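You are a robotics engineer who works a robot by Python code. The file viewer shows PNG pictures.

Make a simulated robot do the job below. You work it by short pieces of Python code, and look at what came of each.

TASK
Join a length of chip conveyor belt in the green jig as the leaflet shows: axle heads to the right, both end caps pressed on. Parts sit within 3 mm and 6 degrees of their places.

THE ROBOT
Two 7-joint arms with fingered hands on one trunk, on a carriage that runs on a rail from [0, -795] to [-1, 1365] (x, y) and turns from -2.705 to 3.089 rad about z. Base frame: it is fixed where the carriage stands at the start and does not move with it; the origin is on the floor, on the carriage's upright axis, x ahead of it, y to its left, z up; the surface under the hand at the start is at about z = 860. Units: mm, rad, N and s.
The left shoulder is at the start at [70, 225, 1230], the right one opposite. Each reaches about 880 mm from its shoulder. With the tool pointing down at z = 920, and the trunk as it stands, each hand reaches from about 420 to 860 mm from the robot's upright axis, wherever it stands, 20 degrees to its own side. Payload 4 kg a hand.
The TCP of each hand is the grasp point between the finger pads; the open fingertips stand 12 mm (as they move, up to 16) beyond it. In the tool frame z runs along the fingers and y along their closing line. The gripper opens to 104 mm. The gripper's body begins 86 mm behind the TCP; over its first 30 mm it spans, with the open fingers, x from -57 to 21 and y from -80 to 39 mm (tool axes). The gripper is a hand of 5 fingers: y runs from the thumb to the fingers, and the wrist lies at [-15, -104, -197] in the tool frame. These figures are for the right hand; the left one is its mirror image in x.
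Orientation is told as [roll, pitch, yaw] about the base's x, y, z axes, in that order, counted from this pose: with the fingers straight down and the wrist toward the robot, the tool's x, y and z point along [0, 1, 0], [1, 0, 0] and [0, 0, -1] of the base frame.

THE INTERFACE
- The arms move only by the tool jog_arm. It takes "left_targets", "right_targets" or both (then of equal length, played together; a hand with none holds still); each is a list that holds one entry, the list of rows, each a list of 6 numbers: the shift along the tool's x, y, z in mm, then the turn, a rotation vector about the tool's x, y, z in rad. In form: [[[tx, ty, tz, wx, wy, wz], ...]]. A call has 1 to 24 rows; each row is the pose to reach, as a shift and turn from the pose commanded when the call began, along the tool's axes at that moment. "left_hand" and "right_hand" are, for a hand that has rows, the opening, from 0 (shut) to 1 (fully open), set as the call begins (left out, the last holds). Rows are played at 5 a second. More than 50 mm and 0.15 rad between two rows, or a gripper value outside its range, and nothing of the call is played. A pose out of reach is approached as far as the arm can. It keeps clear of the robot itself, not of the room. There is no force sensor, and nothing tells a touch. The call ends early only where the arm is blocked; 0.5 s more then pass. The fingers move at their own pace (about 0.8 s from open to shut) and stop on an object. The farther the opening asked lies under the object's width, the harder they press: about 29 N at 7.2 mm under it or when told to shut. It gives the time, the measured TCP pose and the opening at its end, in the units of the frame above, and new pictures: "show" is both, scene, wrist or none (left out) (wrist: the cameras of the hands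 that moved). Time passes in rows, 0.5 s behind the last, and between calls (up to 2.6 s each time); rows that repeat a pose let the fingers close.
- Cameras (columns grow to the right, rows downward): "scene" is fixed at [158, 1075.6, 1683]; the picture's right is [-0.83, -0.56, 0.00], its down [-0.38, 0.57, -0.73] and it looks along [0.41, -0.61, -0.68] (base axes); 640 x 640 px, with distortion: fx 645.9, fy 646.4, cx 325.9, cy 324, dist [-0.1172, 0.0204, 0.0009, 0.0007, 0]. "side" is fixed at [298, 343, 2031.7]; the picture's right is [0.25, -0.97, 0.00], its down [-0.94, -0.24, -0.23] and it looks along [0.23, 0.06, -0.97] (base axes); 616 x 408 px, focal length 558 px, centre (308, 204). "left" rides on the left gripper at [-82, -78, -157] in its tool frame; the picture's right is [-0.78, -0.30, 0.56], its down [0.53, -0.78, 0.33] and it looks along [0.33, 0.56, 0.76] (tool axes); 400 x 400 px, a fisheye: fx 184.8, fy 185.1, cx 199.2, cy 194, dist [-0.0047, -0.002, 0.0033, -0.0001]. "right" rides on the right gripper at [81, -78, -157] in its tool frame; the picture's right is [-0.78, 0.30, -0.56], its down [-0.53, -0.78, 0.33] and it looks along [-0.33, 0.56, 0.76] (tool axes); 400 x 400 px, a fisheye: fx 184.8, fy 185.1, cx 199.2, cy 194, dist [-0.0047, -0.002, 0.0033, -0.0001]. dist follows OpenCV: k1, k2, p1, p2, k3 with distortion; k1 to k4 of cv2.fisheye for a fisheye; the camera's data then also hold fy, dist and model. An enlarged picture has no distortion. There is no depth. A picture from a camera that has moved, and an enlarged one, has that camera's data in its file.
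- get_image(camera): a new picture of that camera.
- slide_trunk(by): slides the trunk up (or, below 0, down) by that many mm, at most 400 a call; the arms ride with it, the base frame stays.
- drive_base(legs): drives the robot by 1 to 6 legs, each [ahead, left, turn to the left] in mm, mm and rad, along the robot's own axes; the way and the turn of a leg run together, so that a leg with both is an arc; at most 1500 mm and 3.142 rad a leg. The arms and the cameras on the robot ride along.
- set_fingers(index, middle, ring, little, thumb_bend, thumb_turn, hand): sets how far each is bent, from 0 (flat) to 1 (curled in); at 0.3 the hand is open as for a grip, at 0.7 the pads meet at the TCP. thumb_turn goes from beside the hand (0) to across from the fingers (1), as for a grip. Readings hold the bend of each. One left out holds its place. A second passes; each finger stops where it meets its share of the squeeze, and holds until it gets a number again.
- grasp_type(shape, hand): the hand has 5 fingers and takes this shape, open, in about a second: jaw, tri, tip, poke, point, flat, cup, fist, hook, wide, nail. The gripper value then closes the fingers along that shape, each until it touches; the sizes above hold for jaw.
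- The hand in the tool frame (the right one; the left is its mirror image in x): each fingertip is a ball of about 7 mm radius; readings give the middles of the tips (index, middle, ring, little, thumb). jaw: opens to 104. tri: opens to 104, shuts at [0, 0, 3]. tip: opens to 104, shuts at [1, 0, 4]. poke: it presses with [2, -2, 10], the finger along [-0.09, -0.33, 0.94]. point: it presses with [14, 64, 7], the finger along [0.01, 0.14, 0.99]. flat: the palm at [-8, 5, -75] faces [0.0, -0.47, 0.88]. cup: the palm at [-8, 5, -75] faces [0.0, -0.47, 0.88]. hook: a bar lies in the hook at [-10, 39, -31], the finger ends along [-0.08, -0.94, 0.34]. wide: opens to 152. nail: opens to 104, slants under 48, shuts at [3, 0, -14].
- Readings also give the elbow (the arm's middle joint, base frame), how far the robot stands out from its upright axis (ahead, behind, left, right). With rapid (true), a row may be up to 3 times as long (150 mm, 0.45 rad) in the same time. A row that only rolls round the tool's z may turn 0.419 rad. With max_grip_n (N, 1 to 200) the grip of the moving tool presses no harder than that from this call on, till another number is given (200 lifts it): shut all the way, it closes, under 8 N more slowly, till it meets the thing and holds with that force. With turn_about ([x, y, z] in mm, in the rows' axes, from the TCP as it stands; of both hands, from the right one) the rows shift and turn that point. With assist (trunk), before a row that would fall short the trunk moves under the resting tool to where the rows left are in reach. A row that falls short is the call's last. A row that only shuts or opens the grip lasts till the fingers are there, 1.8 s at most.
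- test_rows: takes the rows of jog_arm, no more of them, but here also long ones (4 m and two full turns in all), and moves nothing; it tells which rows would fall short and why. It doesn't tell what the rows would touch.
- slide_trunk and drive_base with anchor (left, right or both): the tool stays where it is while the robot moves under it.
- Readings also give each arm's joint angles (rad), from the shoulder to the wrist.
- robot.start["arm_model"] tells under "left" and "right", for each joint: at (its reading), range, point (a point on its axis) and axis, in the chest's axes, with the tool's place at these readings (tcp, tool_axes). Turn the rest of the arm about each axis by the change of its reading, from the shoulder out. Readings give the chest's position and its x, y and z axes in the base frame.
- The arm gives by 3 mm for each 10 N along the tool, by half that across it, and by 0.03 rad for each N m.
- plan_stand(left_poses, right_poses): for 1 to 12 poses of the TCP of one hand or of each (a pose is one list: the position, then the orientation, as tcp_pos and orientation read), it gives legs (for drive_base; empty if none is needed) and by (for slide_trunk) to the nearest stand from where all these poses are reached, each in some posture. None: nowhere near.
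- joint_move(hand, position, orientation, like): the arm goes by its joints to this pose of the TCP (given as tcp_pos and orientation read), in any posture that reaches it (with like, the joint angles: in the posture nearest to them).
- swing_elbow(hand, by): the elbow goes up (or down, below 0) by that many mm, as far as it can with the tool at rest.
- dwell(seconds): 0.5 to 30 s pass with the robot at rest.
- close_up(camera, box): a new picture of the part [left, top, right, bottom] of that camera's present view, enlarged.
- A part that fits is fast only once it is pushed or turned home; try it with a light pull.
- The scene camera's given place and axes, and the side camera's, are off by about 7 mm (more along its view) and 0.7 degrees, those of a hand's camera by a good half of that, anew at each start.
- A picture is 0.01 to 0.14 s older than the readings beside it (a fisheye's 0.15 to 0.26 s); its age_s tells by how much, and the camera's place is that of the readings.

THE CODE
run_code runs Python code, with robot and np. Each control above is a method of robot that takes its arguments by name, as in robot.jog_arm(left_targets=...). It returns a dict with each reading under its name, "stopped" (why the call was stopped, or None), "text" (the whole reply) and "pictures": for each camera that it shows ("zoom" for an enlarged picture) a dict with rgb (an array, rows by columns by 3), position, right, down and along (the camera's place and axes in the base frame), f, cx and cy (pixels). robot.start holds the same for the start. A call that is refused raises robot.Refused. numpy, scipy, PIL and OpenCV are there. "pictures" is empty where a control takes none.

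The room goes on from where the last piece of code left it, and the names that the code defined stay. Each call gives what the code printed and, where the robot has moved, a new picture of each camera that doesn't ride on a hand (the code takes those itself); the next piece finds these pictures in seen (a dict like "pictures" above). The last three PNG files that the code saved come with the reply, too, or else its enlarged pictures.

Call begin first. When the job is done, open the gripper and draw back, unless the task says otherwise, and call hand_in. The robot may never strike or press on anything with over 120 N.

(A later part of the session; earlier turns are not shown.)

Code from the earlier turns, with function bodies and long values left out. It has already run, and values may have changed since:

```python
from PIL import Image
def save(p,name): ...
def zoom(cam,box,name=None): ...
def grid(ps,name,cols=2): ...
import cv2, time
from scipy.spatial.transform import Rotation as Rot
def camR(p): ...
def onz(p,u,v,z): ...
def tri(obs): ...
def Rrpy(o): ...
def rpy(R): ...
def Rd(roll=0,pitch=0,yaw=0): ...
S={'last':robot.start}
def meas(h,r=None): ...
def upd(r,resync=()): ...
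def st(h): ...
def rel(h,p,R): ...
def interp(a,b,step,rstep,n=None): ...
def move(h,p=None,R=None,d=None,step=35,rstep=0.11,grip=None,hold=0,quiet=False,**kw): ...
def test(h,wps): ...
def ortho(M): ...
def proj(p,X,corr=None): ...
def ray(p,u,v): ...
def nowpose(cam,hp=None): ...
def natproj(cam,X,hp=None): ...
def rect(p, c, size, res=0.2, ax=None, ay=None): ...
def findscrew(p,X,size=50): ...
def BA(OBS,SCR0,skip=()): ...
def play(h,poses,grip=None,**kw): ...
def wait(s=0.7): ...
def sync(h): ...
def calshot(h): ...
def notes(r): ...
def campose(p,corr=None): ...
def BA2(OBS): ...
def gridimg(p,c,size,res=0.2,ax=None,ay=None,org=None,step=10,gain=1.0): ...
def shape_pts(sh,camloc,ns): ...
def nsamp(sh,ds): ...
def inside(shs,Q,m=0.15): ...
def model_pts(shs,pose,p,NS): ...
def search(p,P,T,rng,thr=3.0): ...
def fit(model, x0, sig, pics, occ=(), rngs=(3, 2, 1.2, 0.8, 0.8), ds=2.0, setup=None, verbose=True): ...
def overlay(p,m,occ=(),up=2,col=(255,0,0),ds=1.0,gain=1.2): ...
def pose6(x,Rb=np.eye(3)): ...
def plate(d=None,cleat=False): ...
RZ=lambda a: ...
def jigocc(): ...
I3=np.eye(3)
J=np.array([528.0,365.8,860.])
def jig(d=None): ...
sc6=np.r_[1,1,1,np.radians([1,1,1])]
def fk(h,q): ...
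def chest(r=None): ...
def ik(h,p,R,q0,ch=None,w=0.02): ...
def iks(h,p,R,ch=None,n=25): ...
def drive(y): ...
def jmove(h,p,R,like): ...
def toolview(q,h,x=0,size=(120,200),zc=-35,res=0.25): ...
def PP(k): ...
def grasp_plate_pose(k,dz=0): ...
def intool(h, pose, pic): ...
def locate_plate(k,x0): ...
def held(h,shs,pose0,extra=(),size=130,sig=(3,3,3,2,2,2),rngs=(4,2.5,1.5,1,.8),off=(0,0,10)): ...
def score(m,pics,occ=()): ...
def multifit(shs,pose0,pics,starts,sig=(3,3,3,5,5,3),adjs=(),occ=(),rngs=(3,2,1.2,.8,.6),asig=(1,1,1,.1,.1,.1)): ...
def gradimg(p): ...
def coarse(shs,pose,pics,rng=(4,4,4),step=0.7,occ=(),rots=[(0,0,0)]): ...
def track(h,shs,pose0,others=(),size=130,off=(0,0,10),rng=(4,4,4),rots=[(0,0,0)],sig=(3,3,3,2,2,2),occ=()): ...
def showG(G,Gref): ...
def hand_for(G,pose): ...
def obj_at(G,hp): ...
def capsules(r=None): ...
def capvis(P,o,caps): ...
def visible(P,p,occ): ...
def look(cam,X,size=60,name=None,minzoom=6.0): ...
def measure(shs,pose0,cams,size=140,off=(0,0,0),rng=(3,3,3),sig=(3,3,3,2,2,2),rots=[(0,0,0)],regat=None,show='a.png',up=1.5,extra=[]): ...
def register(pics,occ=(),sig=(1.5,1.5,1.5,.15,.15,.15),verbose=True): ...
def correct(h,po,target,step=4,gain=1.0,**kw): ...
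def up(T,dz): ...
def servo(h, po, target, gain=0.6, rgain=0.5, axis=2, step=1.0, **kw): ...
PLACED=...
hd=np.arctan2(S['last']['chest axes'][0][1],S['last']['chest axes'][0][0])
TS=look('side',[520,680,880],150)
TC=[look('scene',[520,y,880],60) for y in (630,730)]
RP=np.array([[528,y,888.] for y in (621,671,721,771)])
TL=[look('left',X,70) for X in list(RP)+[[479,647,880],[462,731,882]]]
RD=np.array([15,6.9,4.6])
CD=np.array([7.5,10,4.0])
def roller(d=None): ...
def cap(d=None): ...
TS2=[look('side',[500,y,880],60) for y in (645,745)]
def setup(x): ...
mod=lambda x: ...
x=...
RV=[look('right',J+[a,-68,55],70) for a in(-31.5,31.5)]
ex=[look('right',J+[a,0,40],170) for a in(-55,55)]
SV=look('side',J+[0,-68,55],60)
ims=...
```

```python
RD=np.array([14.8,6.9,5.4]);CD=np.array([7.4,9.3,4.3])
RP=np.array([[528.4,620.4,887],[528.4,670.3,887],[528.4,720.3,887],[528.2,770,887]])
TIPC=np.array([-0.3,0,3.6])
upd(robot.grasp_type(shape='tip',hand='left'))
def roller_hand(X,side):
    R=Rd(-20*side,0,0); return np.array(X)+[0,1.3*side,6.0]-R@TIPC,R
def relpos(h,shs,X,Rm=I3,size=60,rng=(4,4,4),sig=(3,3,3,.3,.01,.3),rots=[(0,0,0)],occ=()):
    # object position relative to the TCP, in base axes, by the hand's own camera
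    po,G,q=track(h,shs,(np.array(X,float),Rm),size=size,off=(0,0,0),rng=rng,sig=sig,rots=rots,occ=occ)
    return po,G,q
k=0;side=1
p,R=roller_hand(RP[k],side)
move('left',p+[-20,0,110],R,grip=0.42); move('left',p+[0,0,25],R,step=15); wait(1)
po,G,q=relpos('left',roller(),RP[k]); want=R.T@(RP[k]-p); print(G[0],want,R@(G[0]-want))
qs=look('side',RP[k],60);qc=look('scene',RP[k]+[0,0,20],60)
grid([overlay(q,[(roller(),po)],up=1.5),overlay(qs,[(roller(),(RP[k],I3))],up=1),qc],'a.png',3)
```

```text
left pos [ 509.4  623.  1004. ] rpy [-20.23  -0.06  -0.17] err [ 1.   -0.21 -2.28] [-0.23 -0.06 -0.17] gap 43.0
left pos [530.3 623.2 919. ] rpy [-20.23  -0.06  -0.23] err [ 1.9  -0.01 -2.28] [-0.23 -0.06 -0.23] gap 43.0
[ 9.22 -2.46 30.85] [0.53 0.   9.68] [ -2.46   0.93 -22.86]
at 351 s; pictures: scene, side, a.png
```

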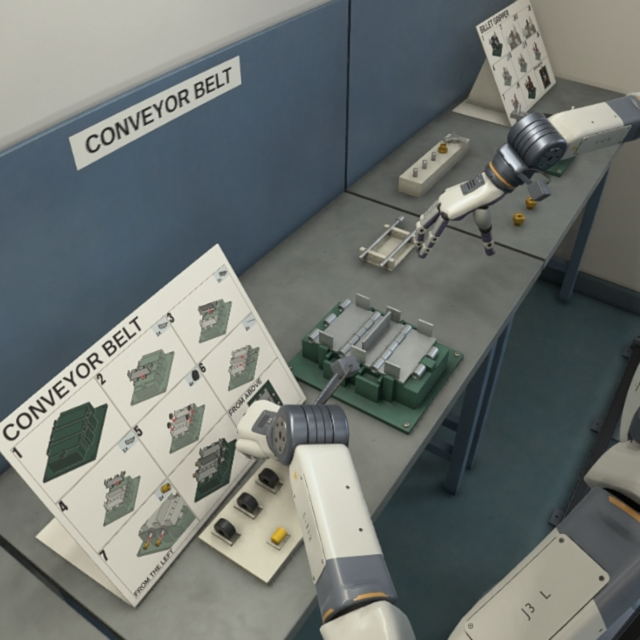

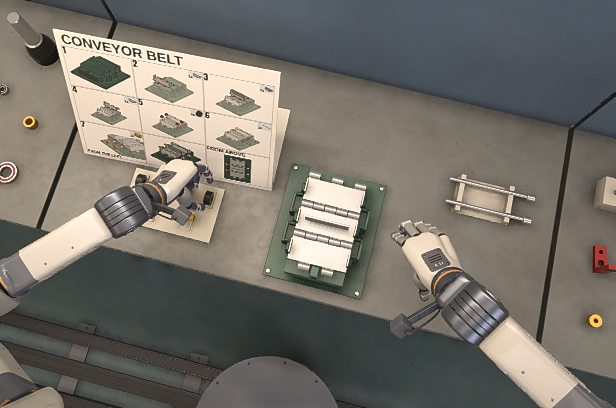

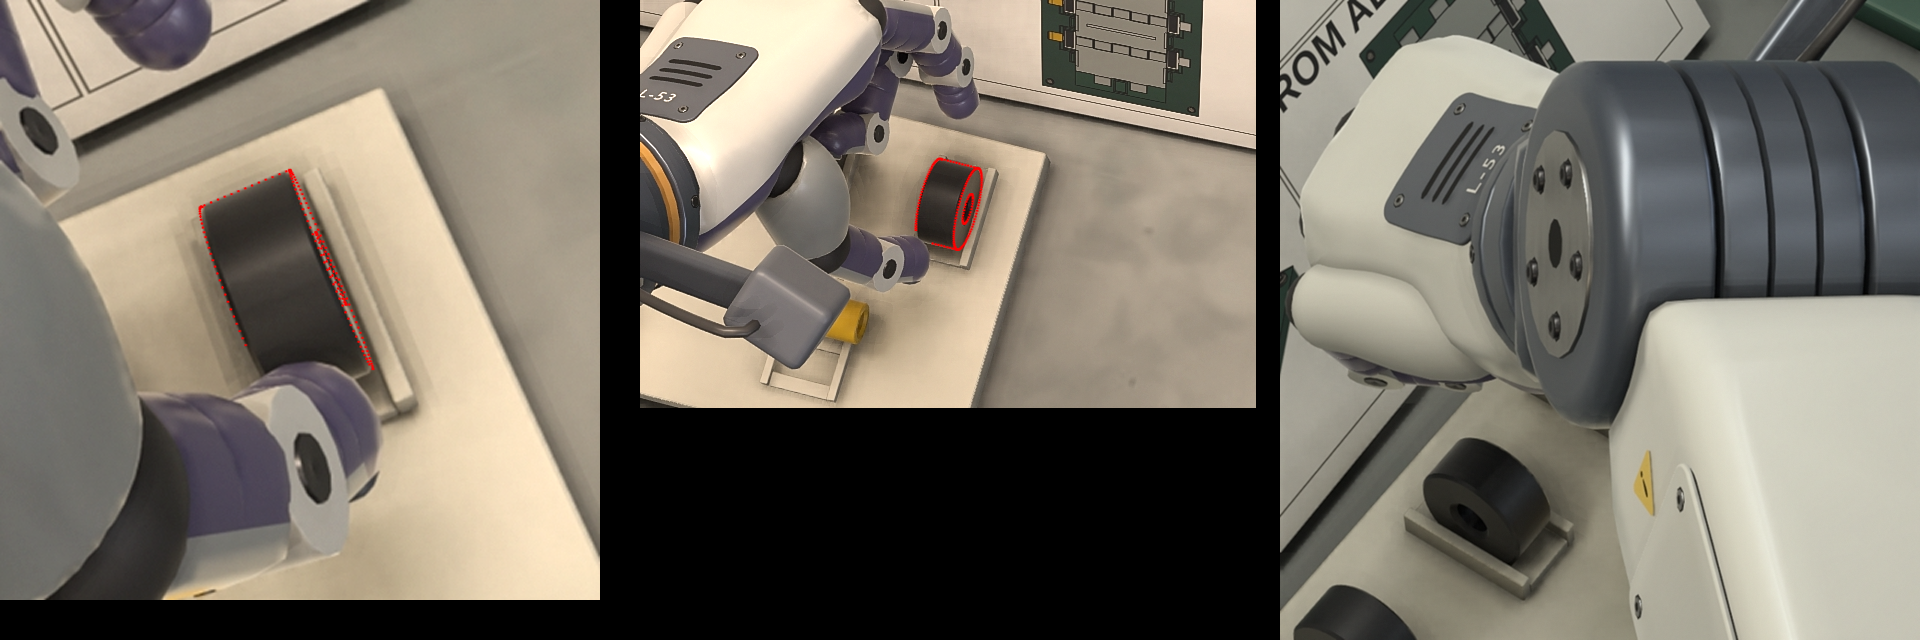

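```python
d=R@(G[0]-want)
move('left',d=[d[0],d[1],-8],step=3);move('left',d=[0,0,d[2]+8],step=4);wait(.8)
po,G,q0=relpos('left',roller(),RP[k]); print('left over',R@(G[0]-want))
move('left',grip=0.2,hold=7,max_grip_n=9); print(S['last']['left_fingertips'])
move('left',d=[0,0,24],step=4); wait(1.5); print(S['last']['left_fingertips'])
po,G,q=relpos('left',roller(),obj_at((want,I3),meas('left'))[0],sig=(3,3,3,3,.01,3)); print(G[0],want)
qs=look('side',po[0],60)
po2,s=multifit(roller(),po,[q,qs],[np.zeros(6)],sig=(3,3,3,5,.01,5),adjs=[[q]],rngs=(2,1.2,.8,.6));print(intool('left',po2,q)[0])
grid([q0,overlay(q,[(roller(),po2)],up=1.5),overlay(qs,[(roller(),po2)],up=1)],'a.png',3)
```

```text
left pos [527.3 624.  912.6] rpy [-20.23  -0.06  -0.23] err [ 1.36 -0.14 -0.68] [-0.23 -0.06 -0.23] gap 43.0
left pos [526.3 623.1 898. ] rpy [-20.23  -0.06  -0.23] err [ 0.36 -1.04 -0.42] [-0.23 -0.06 -0.23] gap 43.0
left over [ 1.2   0.06 -1.36]
left pos [526.5 623.3 898.5] rpy [-20.23  -0.06  -0.23] err [ 0.56 -0.84  0.08] [-0.23 -0.06 -0.23] gap 23.6
[[-1.4, 18.0, 4.1], [8.0, -2.0, -59.0], [25.3, -4.4, -64.5], [36.6, -5.8, -71.1], [-1.4, -19.3, 2.0]]
left pos [527.  623.8 920.9] rpy [-20.05   0.06  -0.34] err [ 1.06 -0.34 -1.52] [-0.05  0.06 -0.34] gap 20.1
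[[-0.2, 18.4, 3.9], [7.3, -3.5, -46.8], [25.3, -7.2, -55.7], [35.1, -8.2, -62.2], [0.3, -18.3, 2.8]]
[-0.44 -3.74 13.03] [0.53 0.   9.68]
  start [0. 0. 0. 0. 0. 0.] score 0.332 [522.41 618.72 908.21   1.6    0.     0.9 ]
[-0.12 -3.83 12.74]
at 360 s; pictures: scene, side, a.png
```

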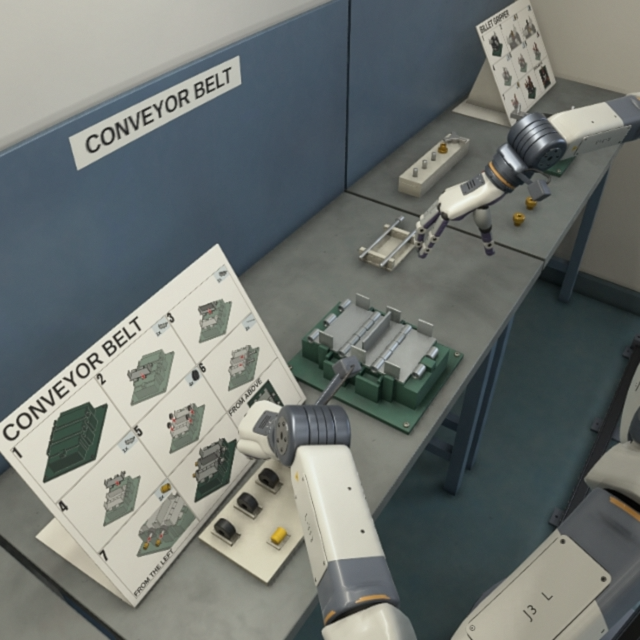

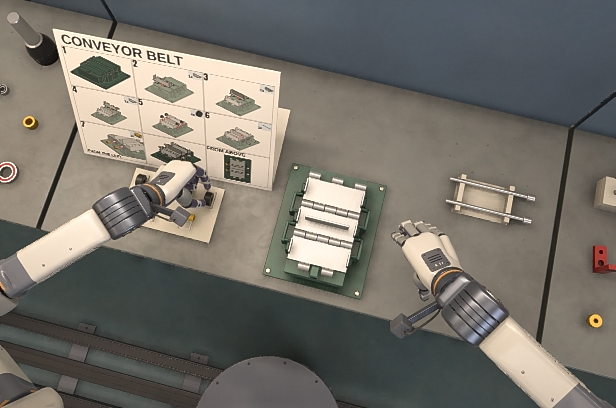

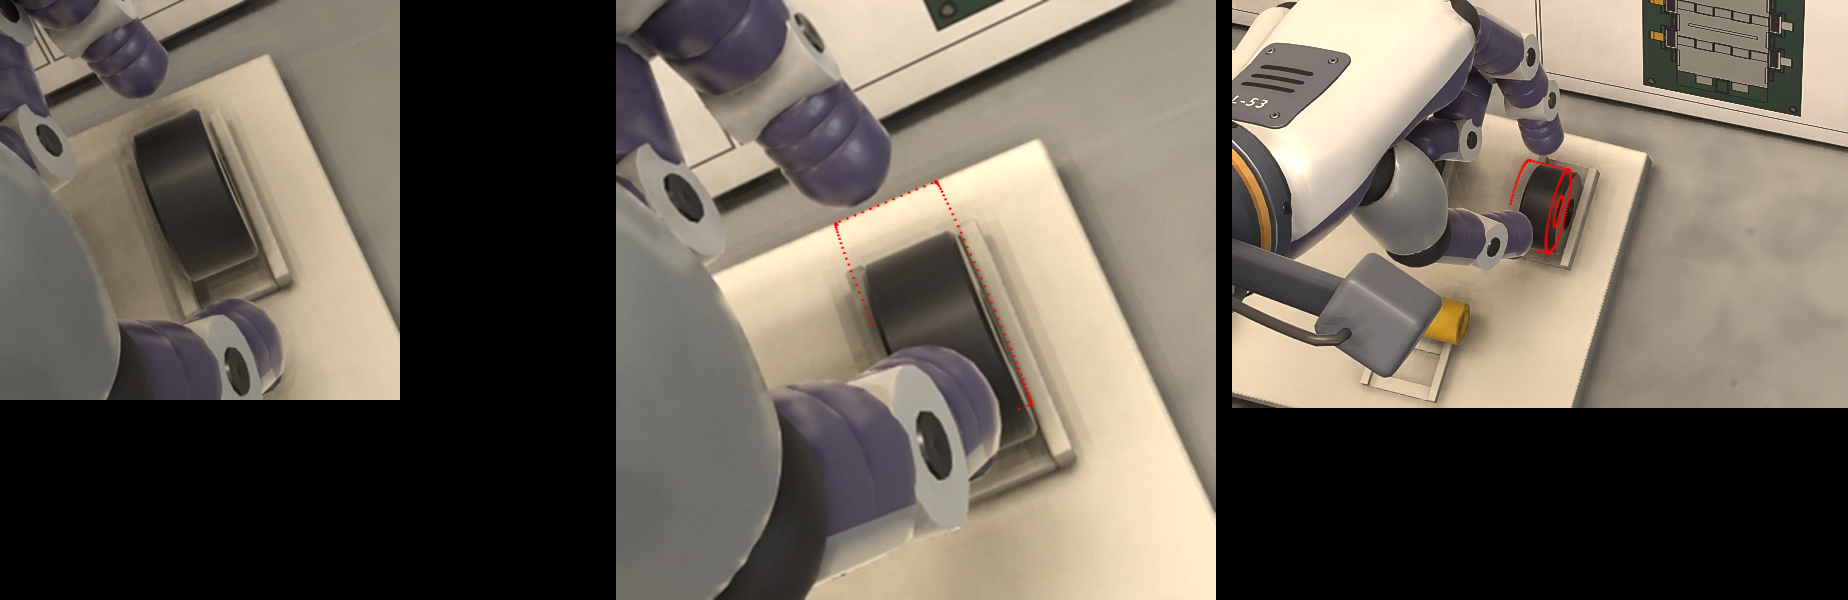

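```python
move('left',d=[-20,0,90],step=20,grip=0.26)
RF=Rd(0,0,-90)
def face_hand(X): return np.array(X)+[0,0,10.0]-RF@TIPC
wps=[]
for X in RP[[0,3]]: wps+=[(face_hand(X)+[0,0,80],RF),(face_hand(X),RF),(face_hand(X)+[0,0,120],RF)]
for a,b in [(-31.5,68),(31.5,68),(31.5,-68),(-31.5,-68)]: wps+=[(face_hand(J+[a,b,120]),RF),(face_hand(J+[a,b,65]),RF)]
test('left',wps)
def locate_rollers(ks):
    for k in ks:
        q=look('side',RP[k],60);po,s=coarse(roller(),(RP[k],I3),[q],(6,3,0),step=.5)
        x=fit(lambda x:[(roller(),pose6(x))],np.r_[po[0],0,0,0],[2,2,0,0,0,2],[q],rngs=(1.2,.8,.6),ds=1.2);RP[k]=x[:3]
move('left',[450,800,1050],Rd(0,0,-50));wait(.7)
locate_rollers(range(4))
```

```text
left pos [ 507.   624.6 1011.5] rpy [-20.    -0.11  -0.11] err [ 1.06  0.46 -0.92] [ 0.   -0.11 -0.11] gap 25.5
every row is in reach
left fingertips at the last pose, as now bent (base frame): [[497.0, 277.0, 933.0], [505.0, 302.0, 985.0], [522.0, 305.0, 993.0], [533.0, 306.0, 999.0], [497.0, 319.0, 934.0]]
left pos [ 448.8  799.2 1049.6] rpy [  0.29  -0.11 -49.96] err [-1.2 -0.8 -0.4] [ 0.1  -0.29  0.04] gap 25.5
fit n 168 of 169 med 0.157 x [526.63 619.93 887.     0.     0.     0.09] sd [0.08 0.04 0.   0.   0.   0.3 ]
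fit n 169 of 169 med 0.165 x [528.21 670.21 887.     0.     0.     0.03] sd [0.07 0.04 0.   0.   0.   0.32]
fit n 169 of 169 med 0.152 x [528.22 720.11 887.     0.     0.    -0.09] sd [0.07 0.05 0.   0.   0.   0.34]
fit n 169 of 169 med 0.123 x [528.15 770.03 887.     0.     0.     0.01] sd [0.07 0.05 0.   0.   0.   0.36]
at 365 s; pictures: scene, side, 820_zoom.png, 821_zoom.png, 822_zoom.png
```

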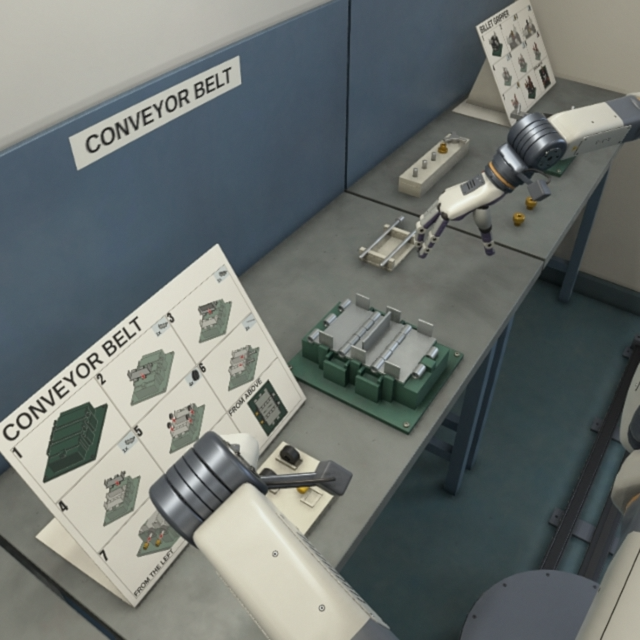

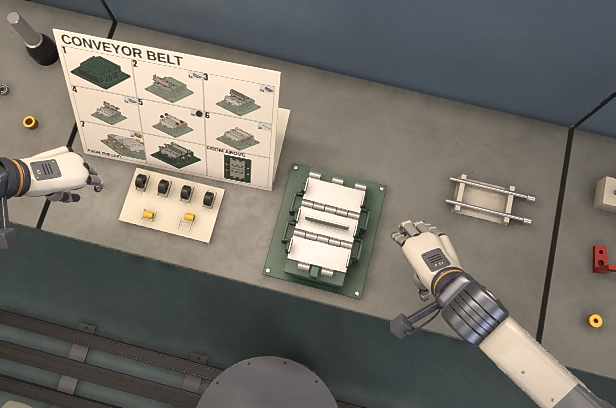

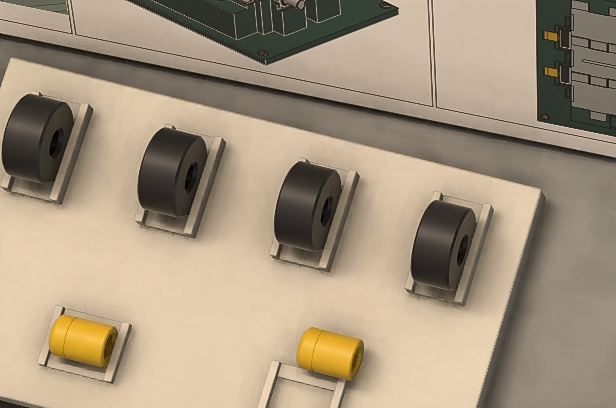

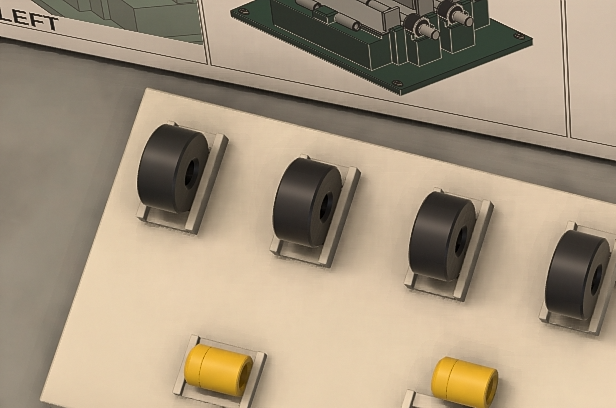

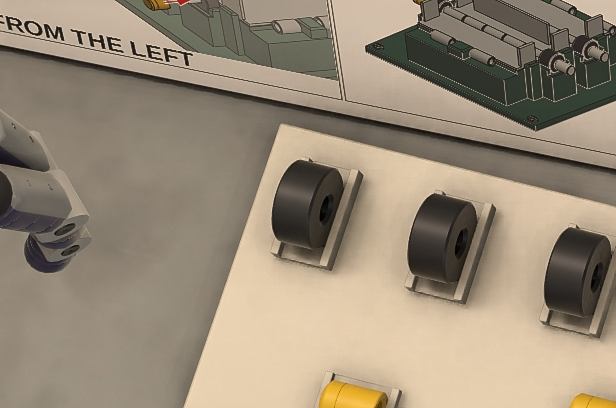

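```python
TIPC=np.array([-0.4,-0.3,3.3])
def face_hand(X): return np.array(X)+[0,0,9.5]-RF@TIPC
WANT=RF.T@(-face_hand(np.zeros(3)))
def rel_fixedz(h,shs,X,size=60):
    # the part's height is known; the hand's own camera gives its offset in plan
    q=look(h,X,size);po,s=coarse(shs,(np.array(X,float),I3),[q],(5,5,0),step=.5)
    x=fit(lambda x:[(shs,pose6(x))],np.r_[po[0],0,0,0],[2,2,0,0,0,1],[q],rngs=(1.2,.8,.6),ds=1.2,verbose=False);po=pose6(x)
    return po,intool(h,po,q),q
def pick_roller(k):
    p=face_hand(RP[k])
    move('left',p+[-10,0,90],RF,grip=0.27,quiet=True); move('left',p+[0,0,18],RF,step=12,quiet=True); wait(.8)
    po,G,q=rel_fixedz('left',roller(),RP[k]); d=RF@(G[0]-WANT); print('hover',d)
    if np.abs(d[:2]).max()>4.5: print('off');return None
    move('left',d=[d[0]*.8,d[1]*.8,-5],step=2,quiet=True);move('left',d=[0,0,-13+0.5*(d[2]+18)],step=3);wait(.8)
    po,G,q0=rel_fixedz('left',roller(),RP[k]); d=RF@(G[0]-WANT); print('left over',d)
    if np.abs(d).max()>1.2: move('left',d=d*.7,step=1);wait(.5)
    move('left',grip=0.05,hold=8,max_grip_n=10); print(S['last']['left_fingertips'])
    move('left',d=[0,0,24],step=4); wait(1.5); print(S['last']['left_fingertips'])
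    po,G,q=relpos('left',roller(),obj_at((WANT,I3),meas('left'))[0],sig=(3,3,3,3,.01,3),rng=(3,3,3)); print(G[0],WANT,np.degrees(Rot.from_matrix(po[1]).as_rotvec()))
    grid([cv2.resize(q0['rgb'],(600,600)),overlay(q,[(roller(),po)],up=1.5),overlay(look('side',po[0],60),[(roller(),po)],up=1)],'a.png',3)
    return G
G=pick_roller(0)
```

```text
hover [ -0.9    1.12 -16.96]
left pos [526.8 621.4 898.2] rpy [  0.23   0.29 -90.01] err [ 0.49  0.88 -2.12] [ 0.29 -0.23 -0.01] gap 26.7
left over [ 0.78 -0.54  0.47]
left pos [526.8 621.3 898.3] rpy [  0.23   0.29 -90.01] err [ 0.49  0.78 -2.02] [ 0.29 -0.23 -0.01] gap 11.0
[[-0.8, 10.9, 4.6], [8.6, -1.3, -58.5], [25.0, -5.3, -65.6], [37.2, -5.9, -69.9], [0.4, -12.8, 2.9]]
left pos [525.6 620.4 922.1] rpy [  0.17   0.11 -89.95] err [-0.71 -0.12 -2.22] [ 0.11 -0.17  0.05] gap 11.2
[[-0.8, 10.9, 4.6], [8.7, -2.2, -59.7], [24.4, -4.0, -65.9], [36.7, -5.1, -70.8], [-1.7, -11.1, 1.4]]
[ 0.42  0.04 12.78] [-0.4 -0.3 12.8] [ 0.3  -0.   -1.79]
at 378 s; pictures: scene, side, a.png
```

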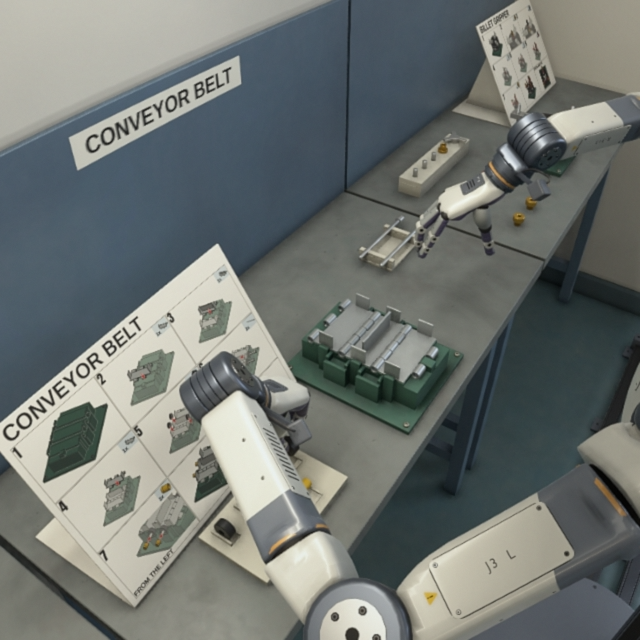

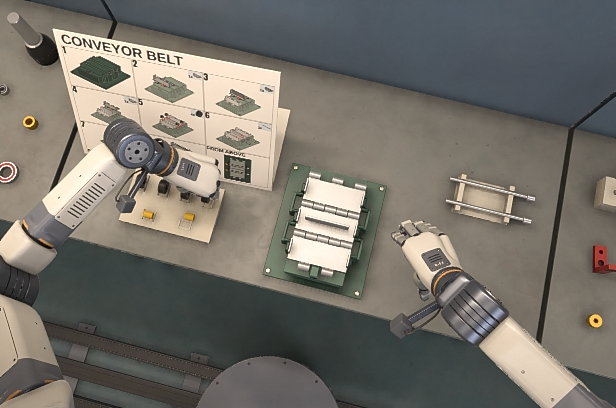

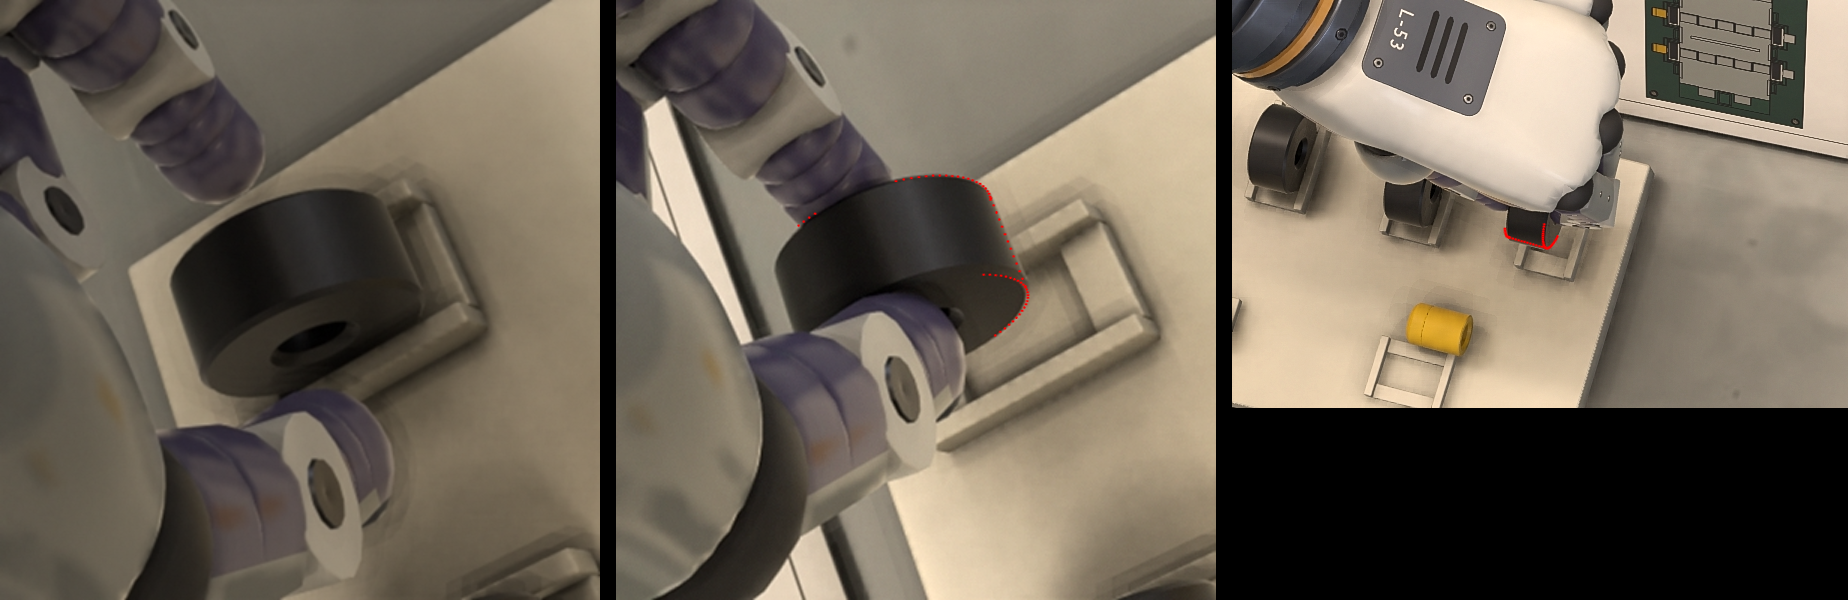

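```python
_caps0=capsules
def capsules(r=None): return [(a,b,rad-3 if rad<14 else rad-2) for a,b,rad in _caps0(r)]
POCK={'RF':J+[31.7,-67.6,60.5],'RN':J+[-31.3,-67.6,60.5],'LF':J+[31.7,67.5,60.5],'LN':J+[-31.3,67.5,60.5]}
move('right',[480,120,1000],Rd(0,0,35))
def carry_roller(G,name):
    move('left',d=[0,0,90],step=20,quiet=True)
    X=POCK[name]; R=RF; p=X+[0,0,75]-R@G[0]
    move('left',p,R,step=30,quiet=True); move('left',d=[0,0,-45],step=10); wait(1)
    return obj_at(G,meas('left'))
def mroller(e,show='a.png',rng=(2.1,2.1,2.1),cams=['left','right','side','scene']):
    return measure(roller(),e,cams,size=60,rng=rng,sig=(3,3,3,2,.01,2),show=show)
e=carry_roller(G,'RF')
po,V=mroller(e,rng=(3,3,3))
```

```text
right pos [ 480.7  120.  1001. ] rpy [-0.11 -0.11 35.01] err [0.7 0.  1. ] [-0.03 -0.16  0.01] gap 103.6
left pos [559.8 298.  961.7] rpy [ -0.     0.06 -89.84] err [ 0.52 -0.24 -1.58] [0.06 0.   0.16] gap 10.9
  left adj [-0.39 -0.73  1.03 -0.04 -0.14 -0.11  0.45]
  right adj [-0.45  0.66 -0.14  0.   -0.02  0.02  0.44]
  pose rel J [ 31.13 -67.61  90.36] rot [ 1.03  0.23 -0.11] score [np.float64(0.61), np.float64(0.52), np.float64(0.59), 0.0]
at 386 s; pictures: scene, side, a.png
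```

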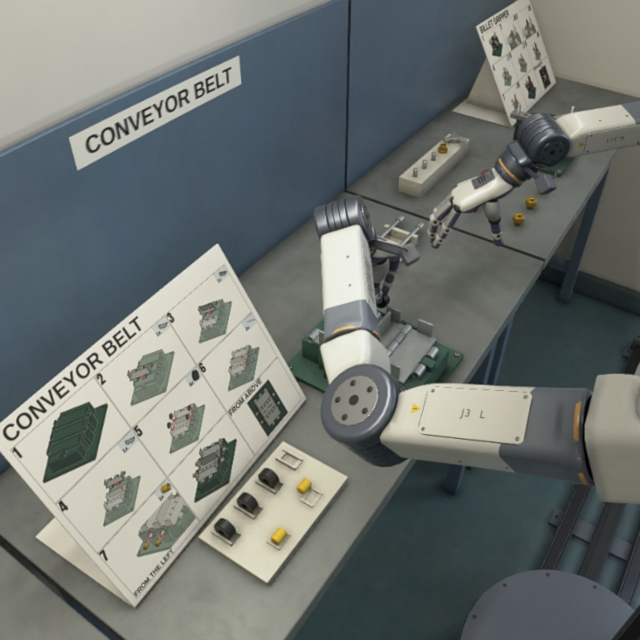

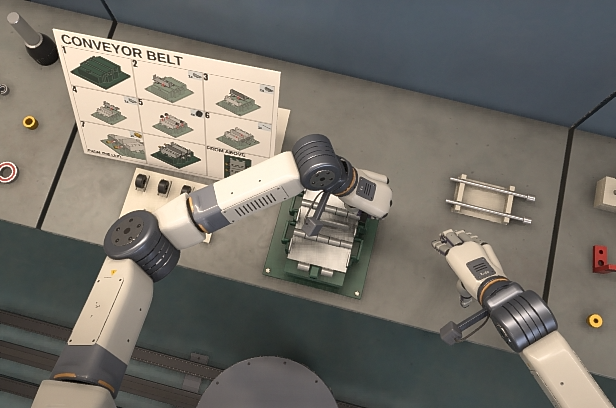

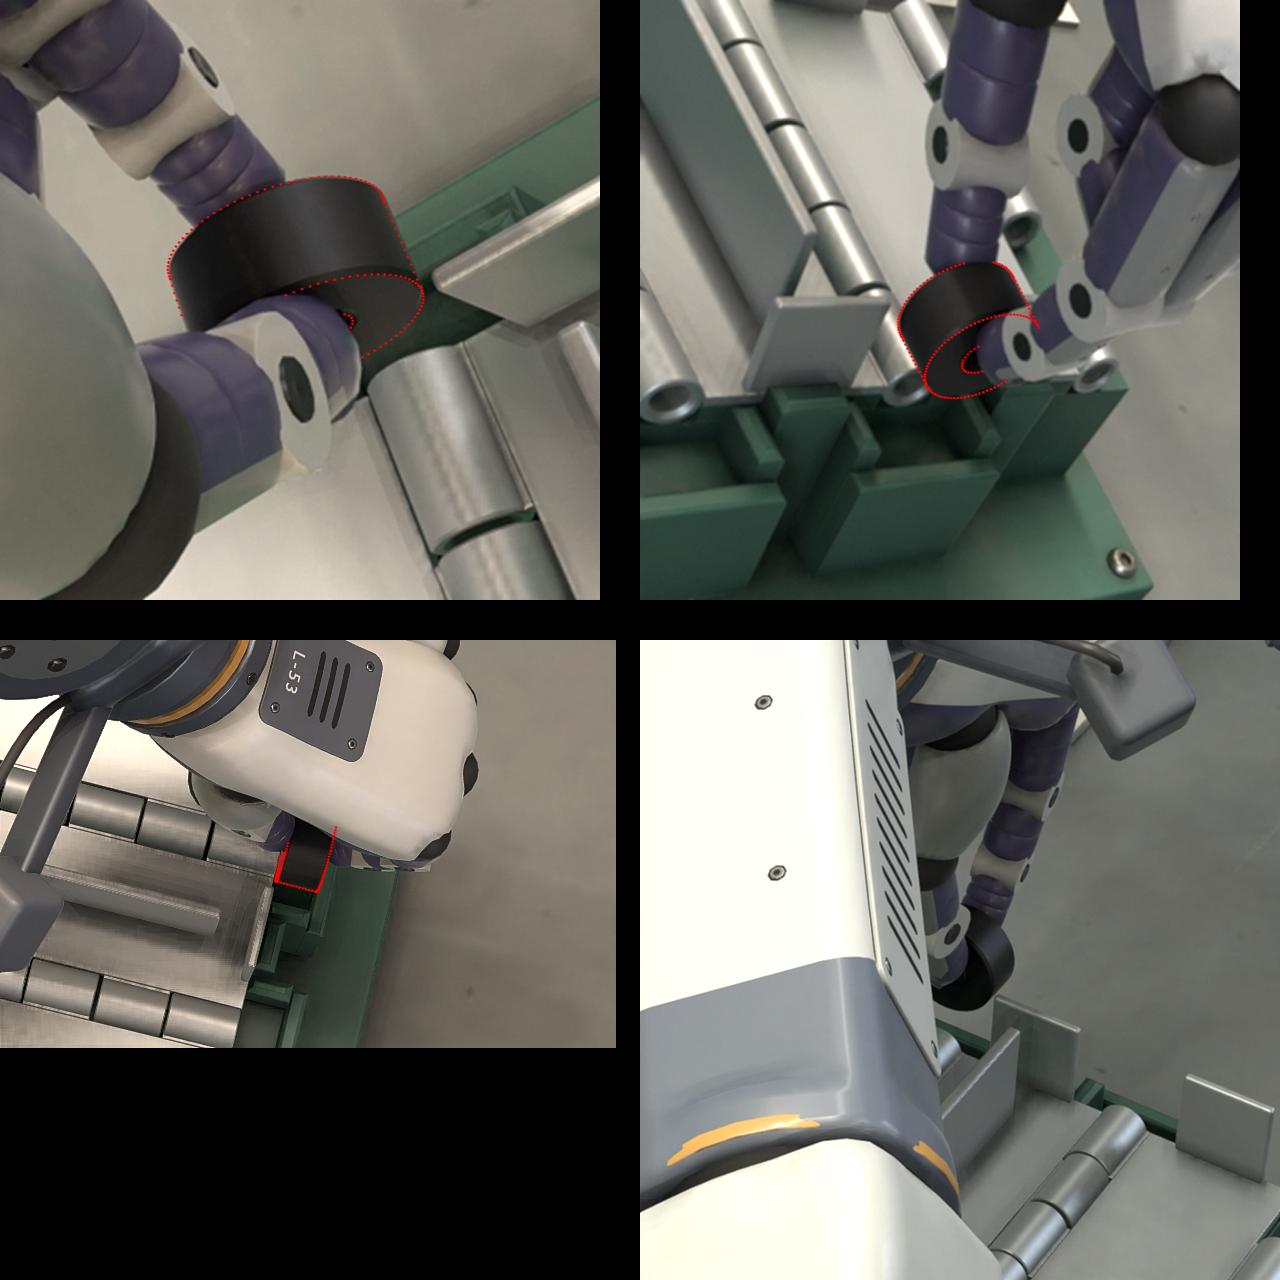

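```python
def lower_roller(po,name,steps=((23,.6),(15,.4),(9,.2),(4.6,0))):
    sg=np.sign(POCK[name][1]-J[1])
    for dz,out in steps:
        T=(POCK[name]+[0,sg*out,dz],I3)
        e=servo('left',po,T,gain=0.5,rgain=0.5,step=1.5)
        po,V=mroller((e[0],I3),show='a.png')
        if abs(po[0][2]-e[0][2])>2 or np.abs(po[0]-T[0])[:2].max()>1.5: print('check');return po,False
    return po,True
po,ok=lower_roller(po,'RF')
```

```text
left adj [-1.18 -1.26  1.07 -0.08 -0.05 -0.22  0.45]
  right adj [-0.27  0.5   0.08 -0.01  0.01  0.04  0.49]
  pose rel J [ 31.49 -67.37  83.34] rot [1.88 0.   0.22] score [np.float64(0.65), np.float64(0.46), np.float64(0.6), 0.0]
  left adj [ 0.12 -0.37  0.93  0.02  0.04 -0.06  0.53]
  right adj [-0.27  0.7   0.07 -0.02  0.    0.03  0.47]
  pose rel J [ 32.45 -67.64  74.67] rot [0.79 0.   0.84] score [np.float64(0.65), np.float64(0.49), np.float64(0.44), 0.0]
  left adj [-1.73 -0.16 -0.42  0.14 -0.23 -0.16  0.47]
  right adj [-0.34  0.71  0.11 -0.03  0.    0.02  0.45]
  pose rel J [ 31.16 -67.26  70.41] rot [0.27 0.   1.2 ] score [np.float64(0.62), np.float64(0.43), np.float64(0.6), 0.0]
  left adj [ 0.94  0.14 -0.1   0.08  0.09 -0.09  0.5 ]
  right adj [-0.38  0.85  0.13 -0.04 -0.    0.    0.45]
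  pose rel J [ 32.39 -67.68  66.25] rot [ 0.28  0.   -0.31] score [np.float64(0.67), np.float64(0.42), np.float64(0.46), 0.0]
at 394 s; pictures: scene, side, a.png
```

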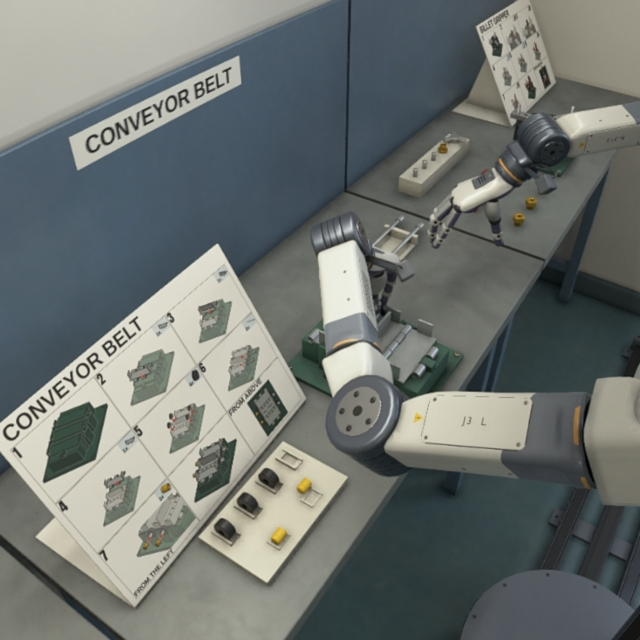

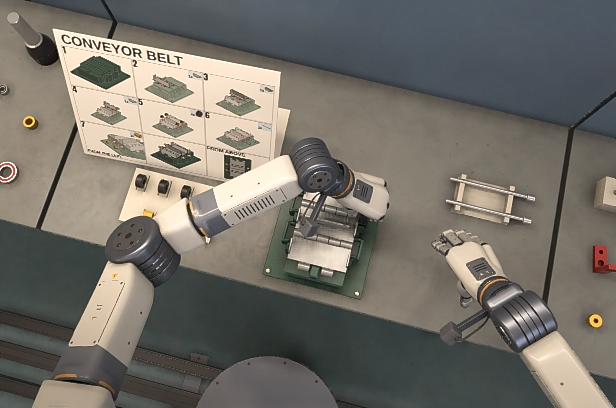

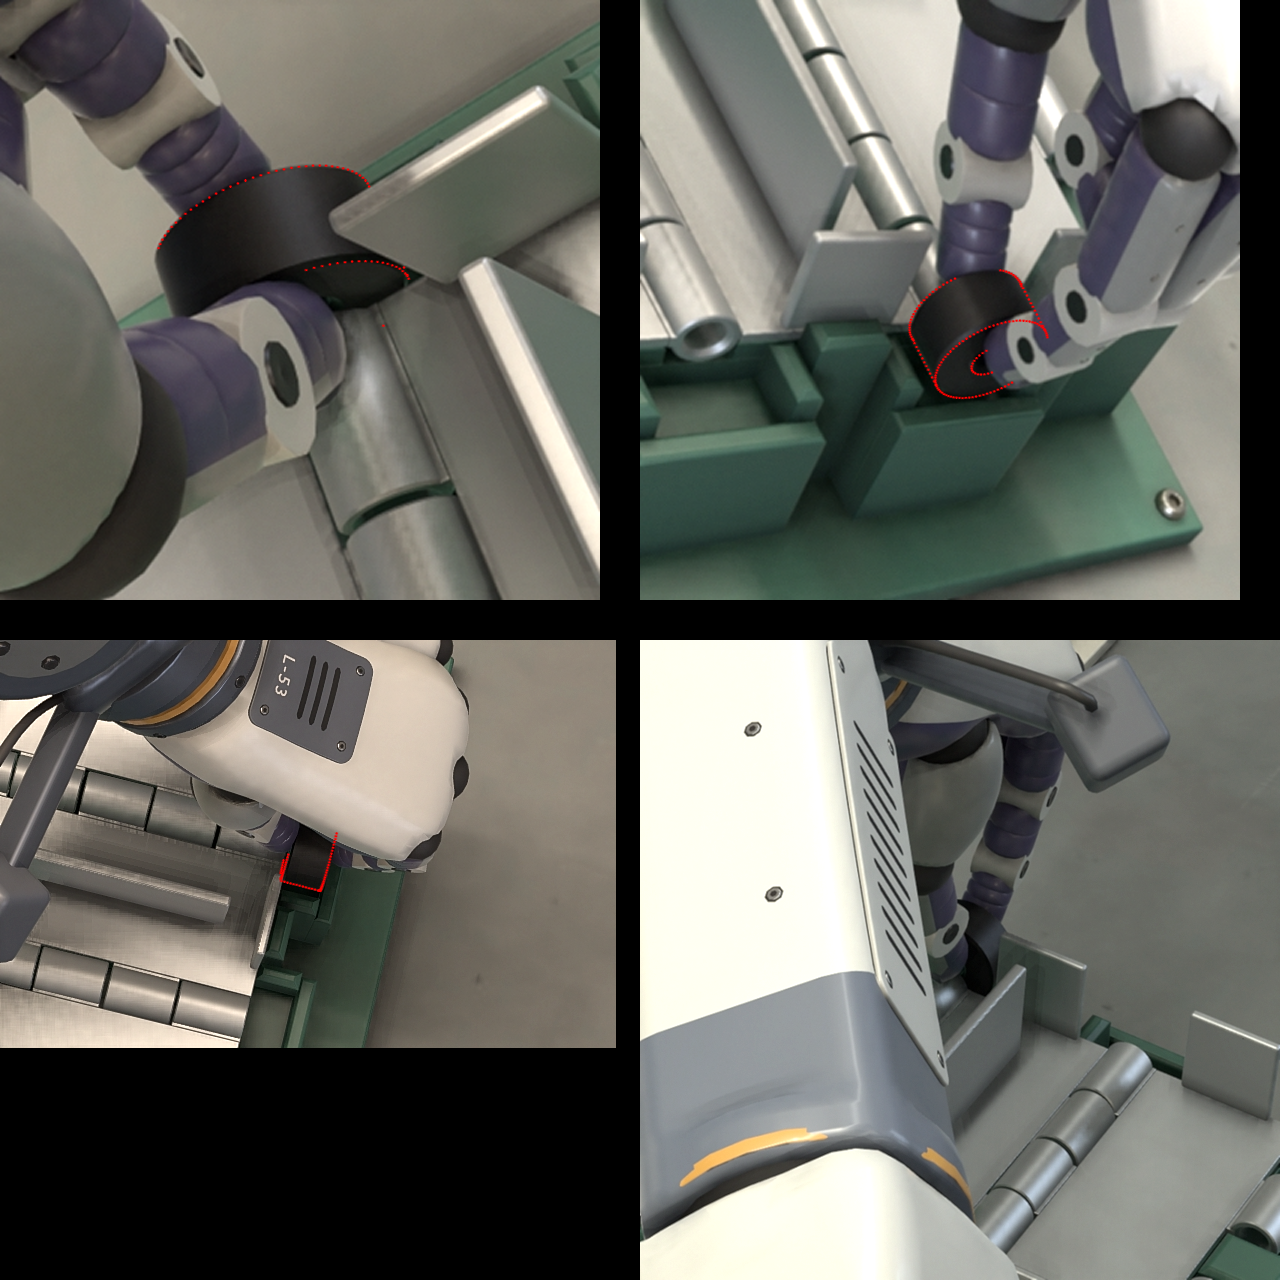

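```python
def release_roller(name,dz=-1.0,dx=0):
    move('left',d=[dx,0,dz],step=1,quiet=True);wait(.5)
    move('left',grip=0.21,hold=5,quiet=True);move('left',d=[0,0,12],step=3,quiet=True);move('left',d=[0,0,50],step=12);wait(1)
    po,V=mroller((POCK[name],I3),rng=(2.1,2.1,4.2));return po
ROL={}
ROL['RF']=release_roller('RF',-1.0,-0.4)
```

```text
left pos [559.4 297.5 999.4] rpy [  0.17  -2.12 -90.87] err [ 0.27 -0.34  0.29] [-0.14 -0.05  0.21] gap 22.9
  left adj [-2.16 -1.29 -0.32  0.13 -0.27 -0.11  0.41]
  right adj [-0.71  0.97  0.03 -0.04 -0.03 -0.04  0.43]
  pose rel J [ 31.71 -67.33  60.46] rot [-0.73  0.    1.11] score [np.float64(0.52), np.float64(0.4), np.float64(0.48), 0.0]
at 401 s; pictures: scene, side, a.png
```

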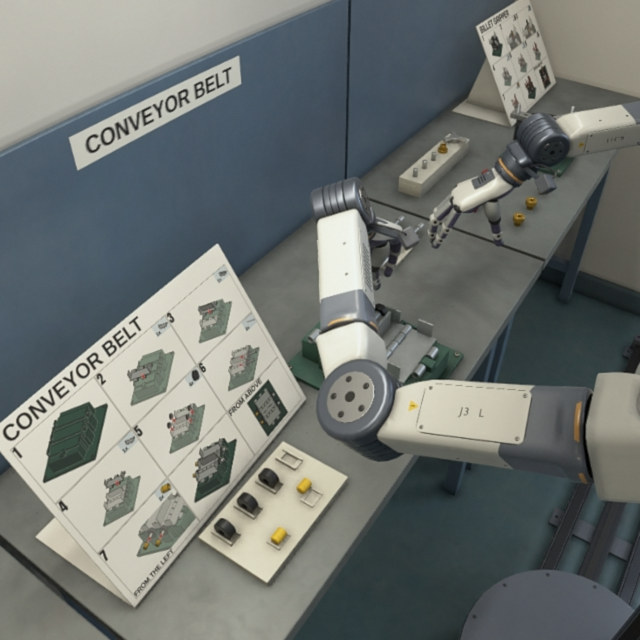

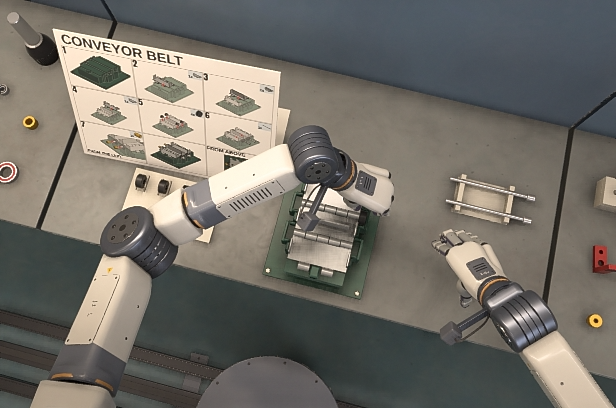

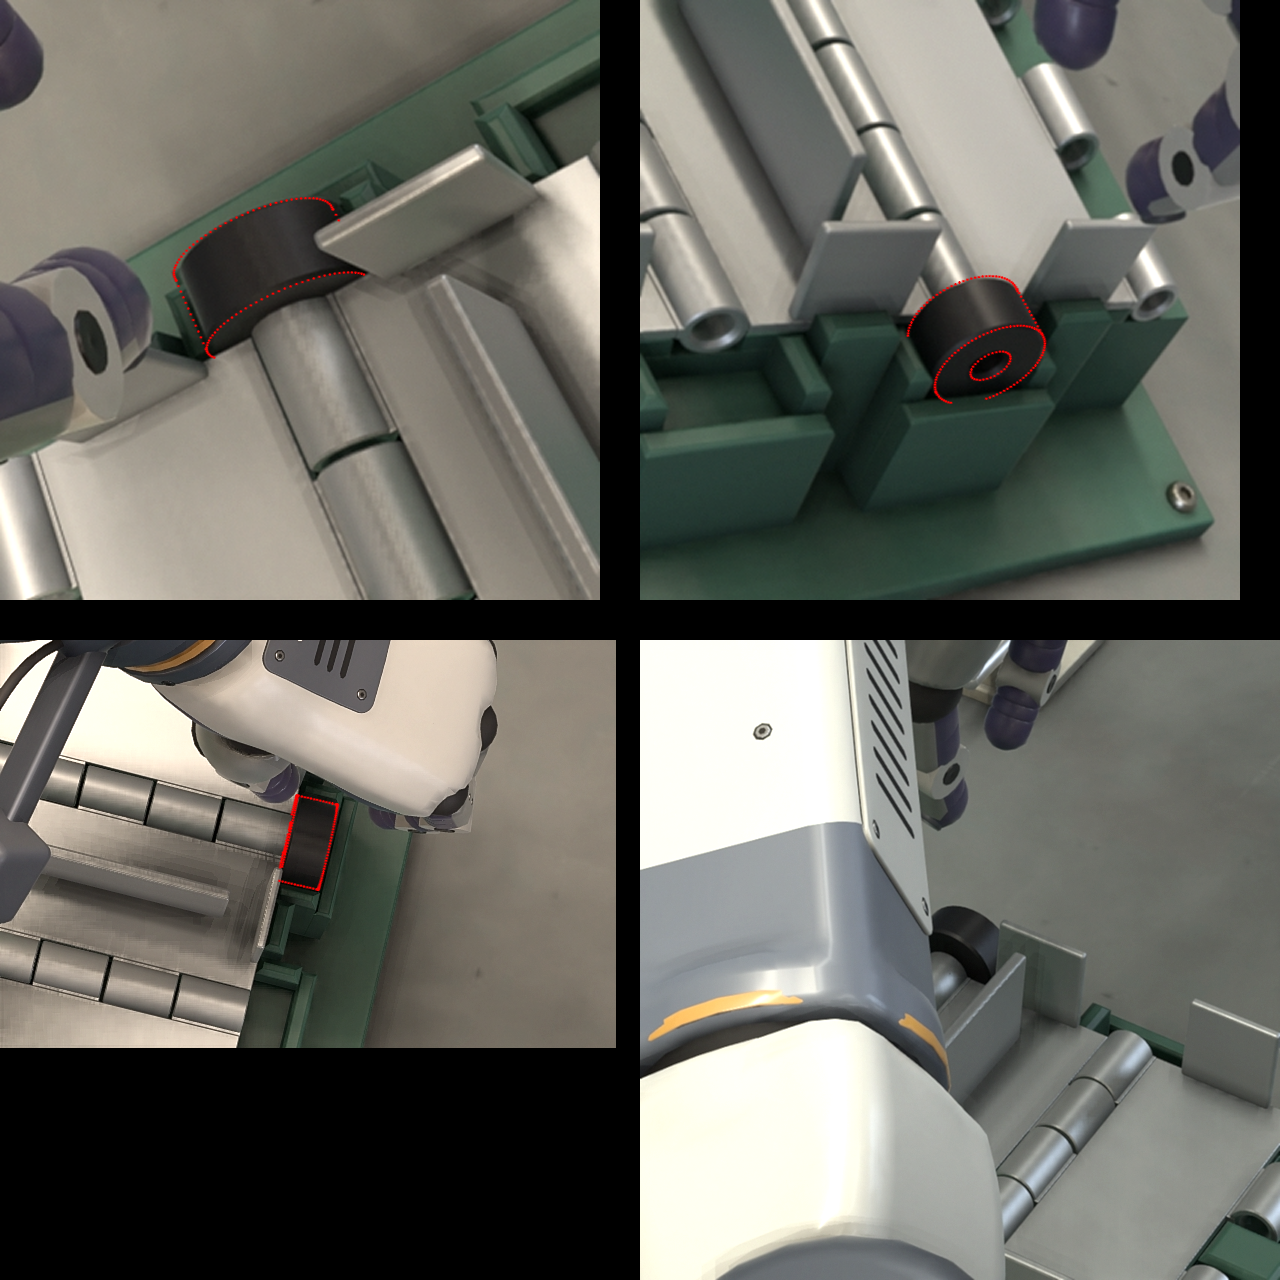

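```python
PLACED.append((roller(),ROL['RF']))
move('left',d=[0,0,25],quiet=True)
move('left',[510,560,1020],RF,quiet=True);wait(.5);locate_rollers([1])
G=pick_roller(1)
```

```text
fit n 162 of 162 med 0.167 x [528.39 670.21 887.     0.     0.    -0.13] sd [0.08 0.04 0.   0.   0.   0.32]
hover [ -1.57   1.24 -17.79]
left pos [528.3 670.7 898.4] rpy [  0.06  -0.11 -90.13] err [ 0.76 -0.2  -1.51] [-0.11 -0.06 -0.13] gap 26.6
left over [-0.33  0.59  1.57]
left pos [528.7 671.2 900.6] rpy [  0.06  -0.11 -90.13] err [ 1.39 -0.12 -0.4 ] [-0.11 -0.06 -0.13] gap 26.6
left pos [528.8 670.8 900.5] rpy [  0.06  -0.23 -90.13] err [ 1.49 -0.52 -0.5 ] [-0.23 -0.06 -0.13] gap 8.6
[[-1.1, 10.1, 3.8], [8.1, -2.0, -58.8], [24.9, -4.5, -66.0], [37.0, -5.8, -70.7], [-0.1, -14.5, 2.8]]
left pos [527.3 670.6 923.5] rpy [ -0.06  -0.11 -90.13] err [-0.01 -0.72 -1.5 ] [-0.11  0.06 -0.13] gap 8.6
[[-0.7, 8.9, 4.3], [8.1, -2.0, -58.8], [24.9, -4.5, -66.0], [37.0, -5.8, -70.7], [-0.1, -14.5, 2.8]]
[ 0.4  -1.42 14.6 ] [-0.4 -0.3 12.8] [-2.37  0.   -1.79]
at 418 s; pictures: scene, side, a.png
```

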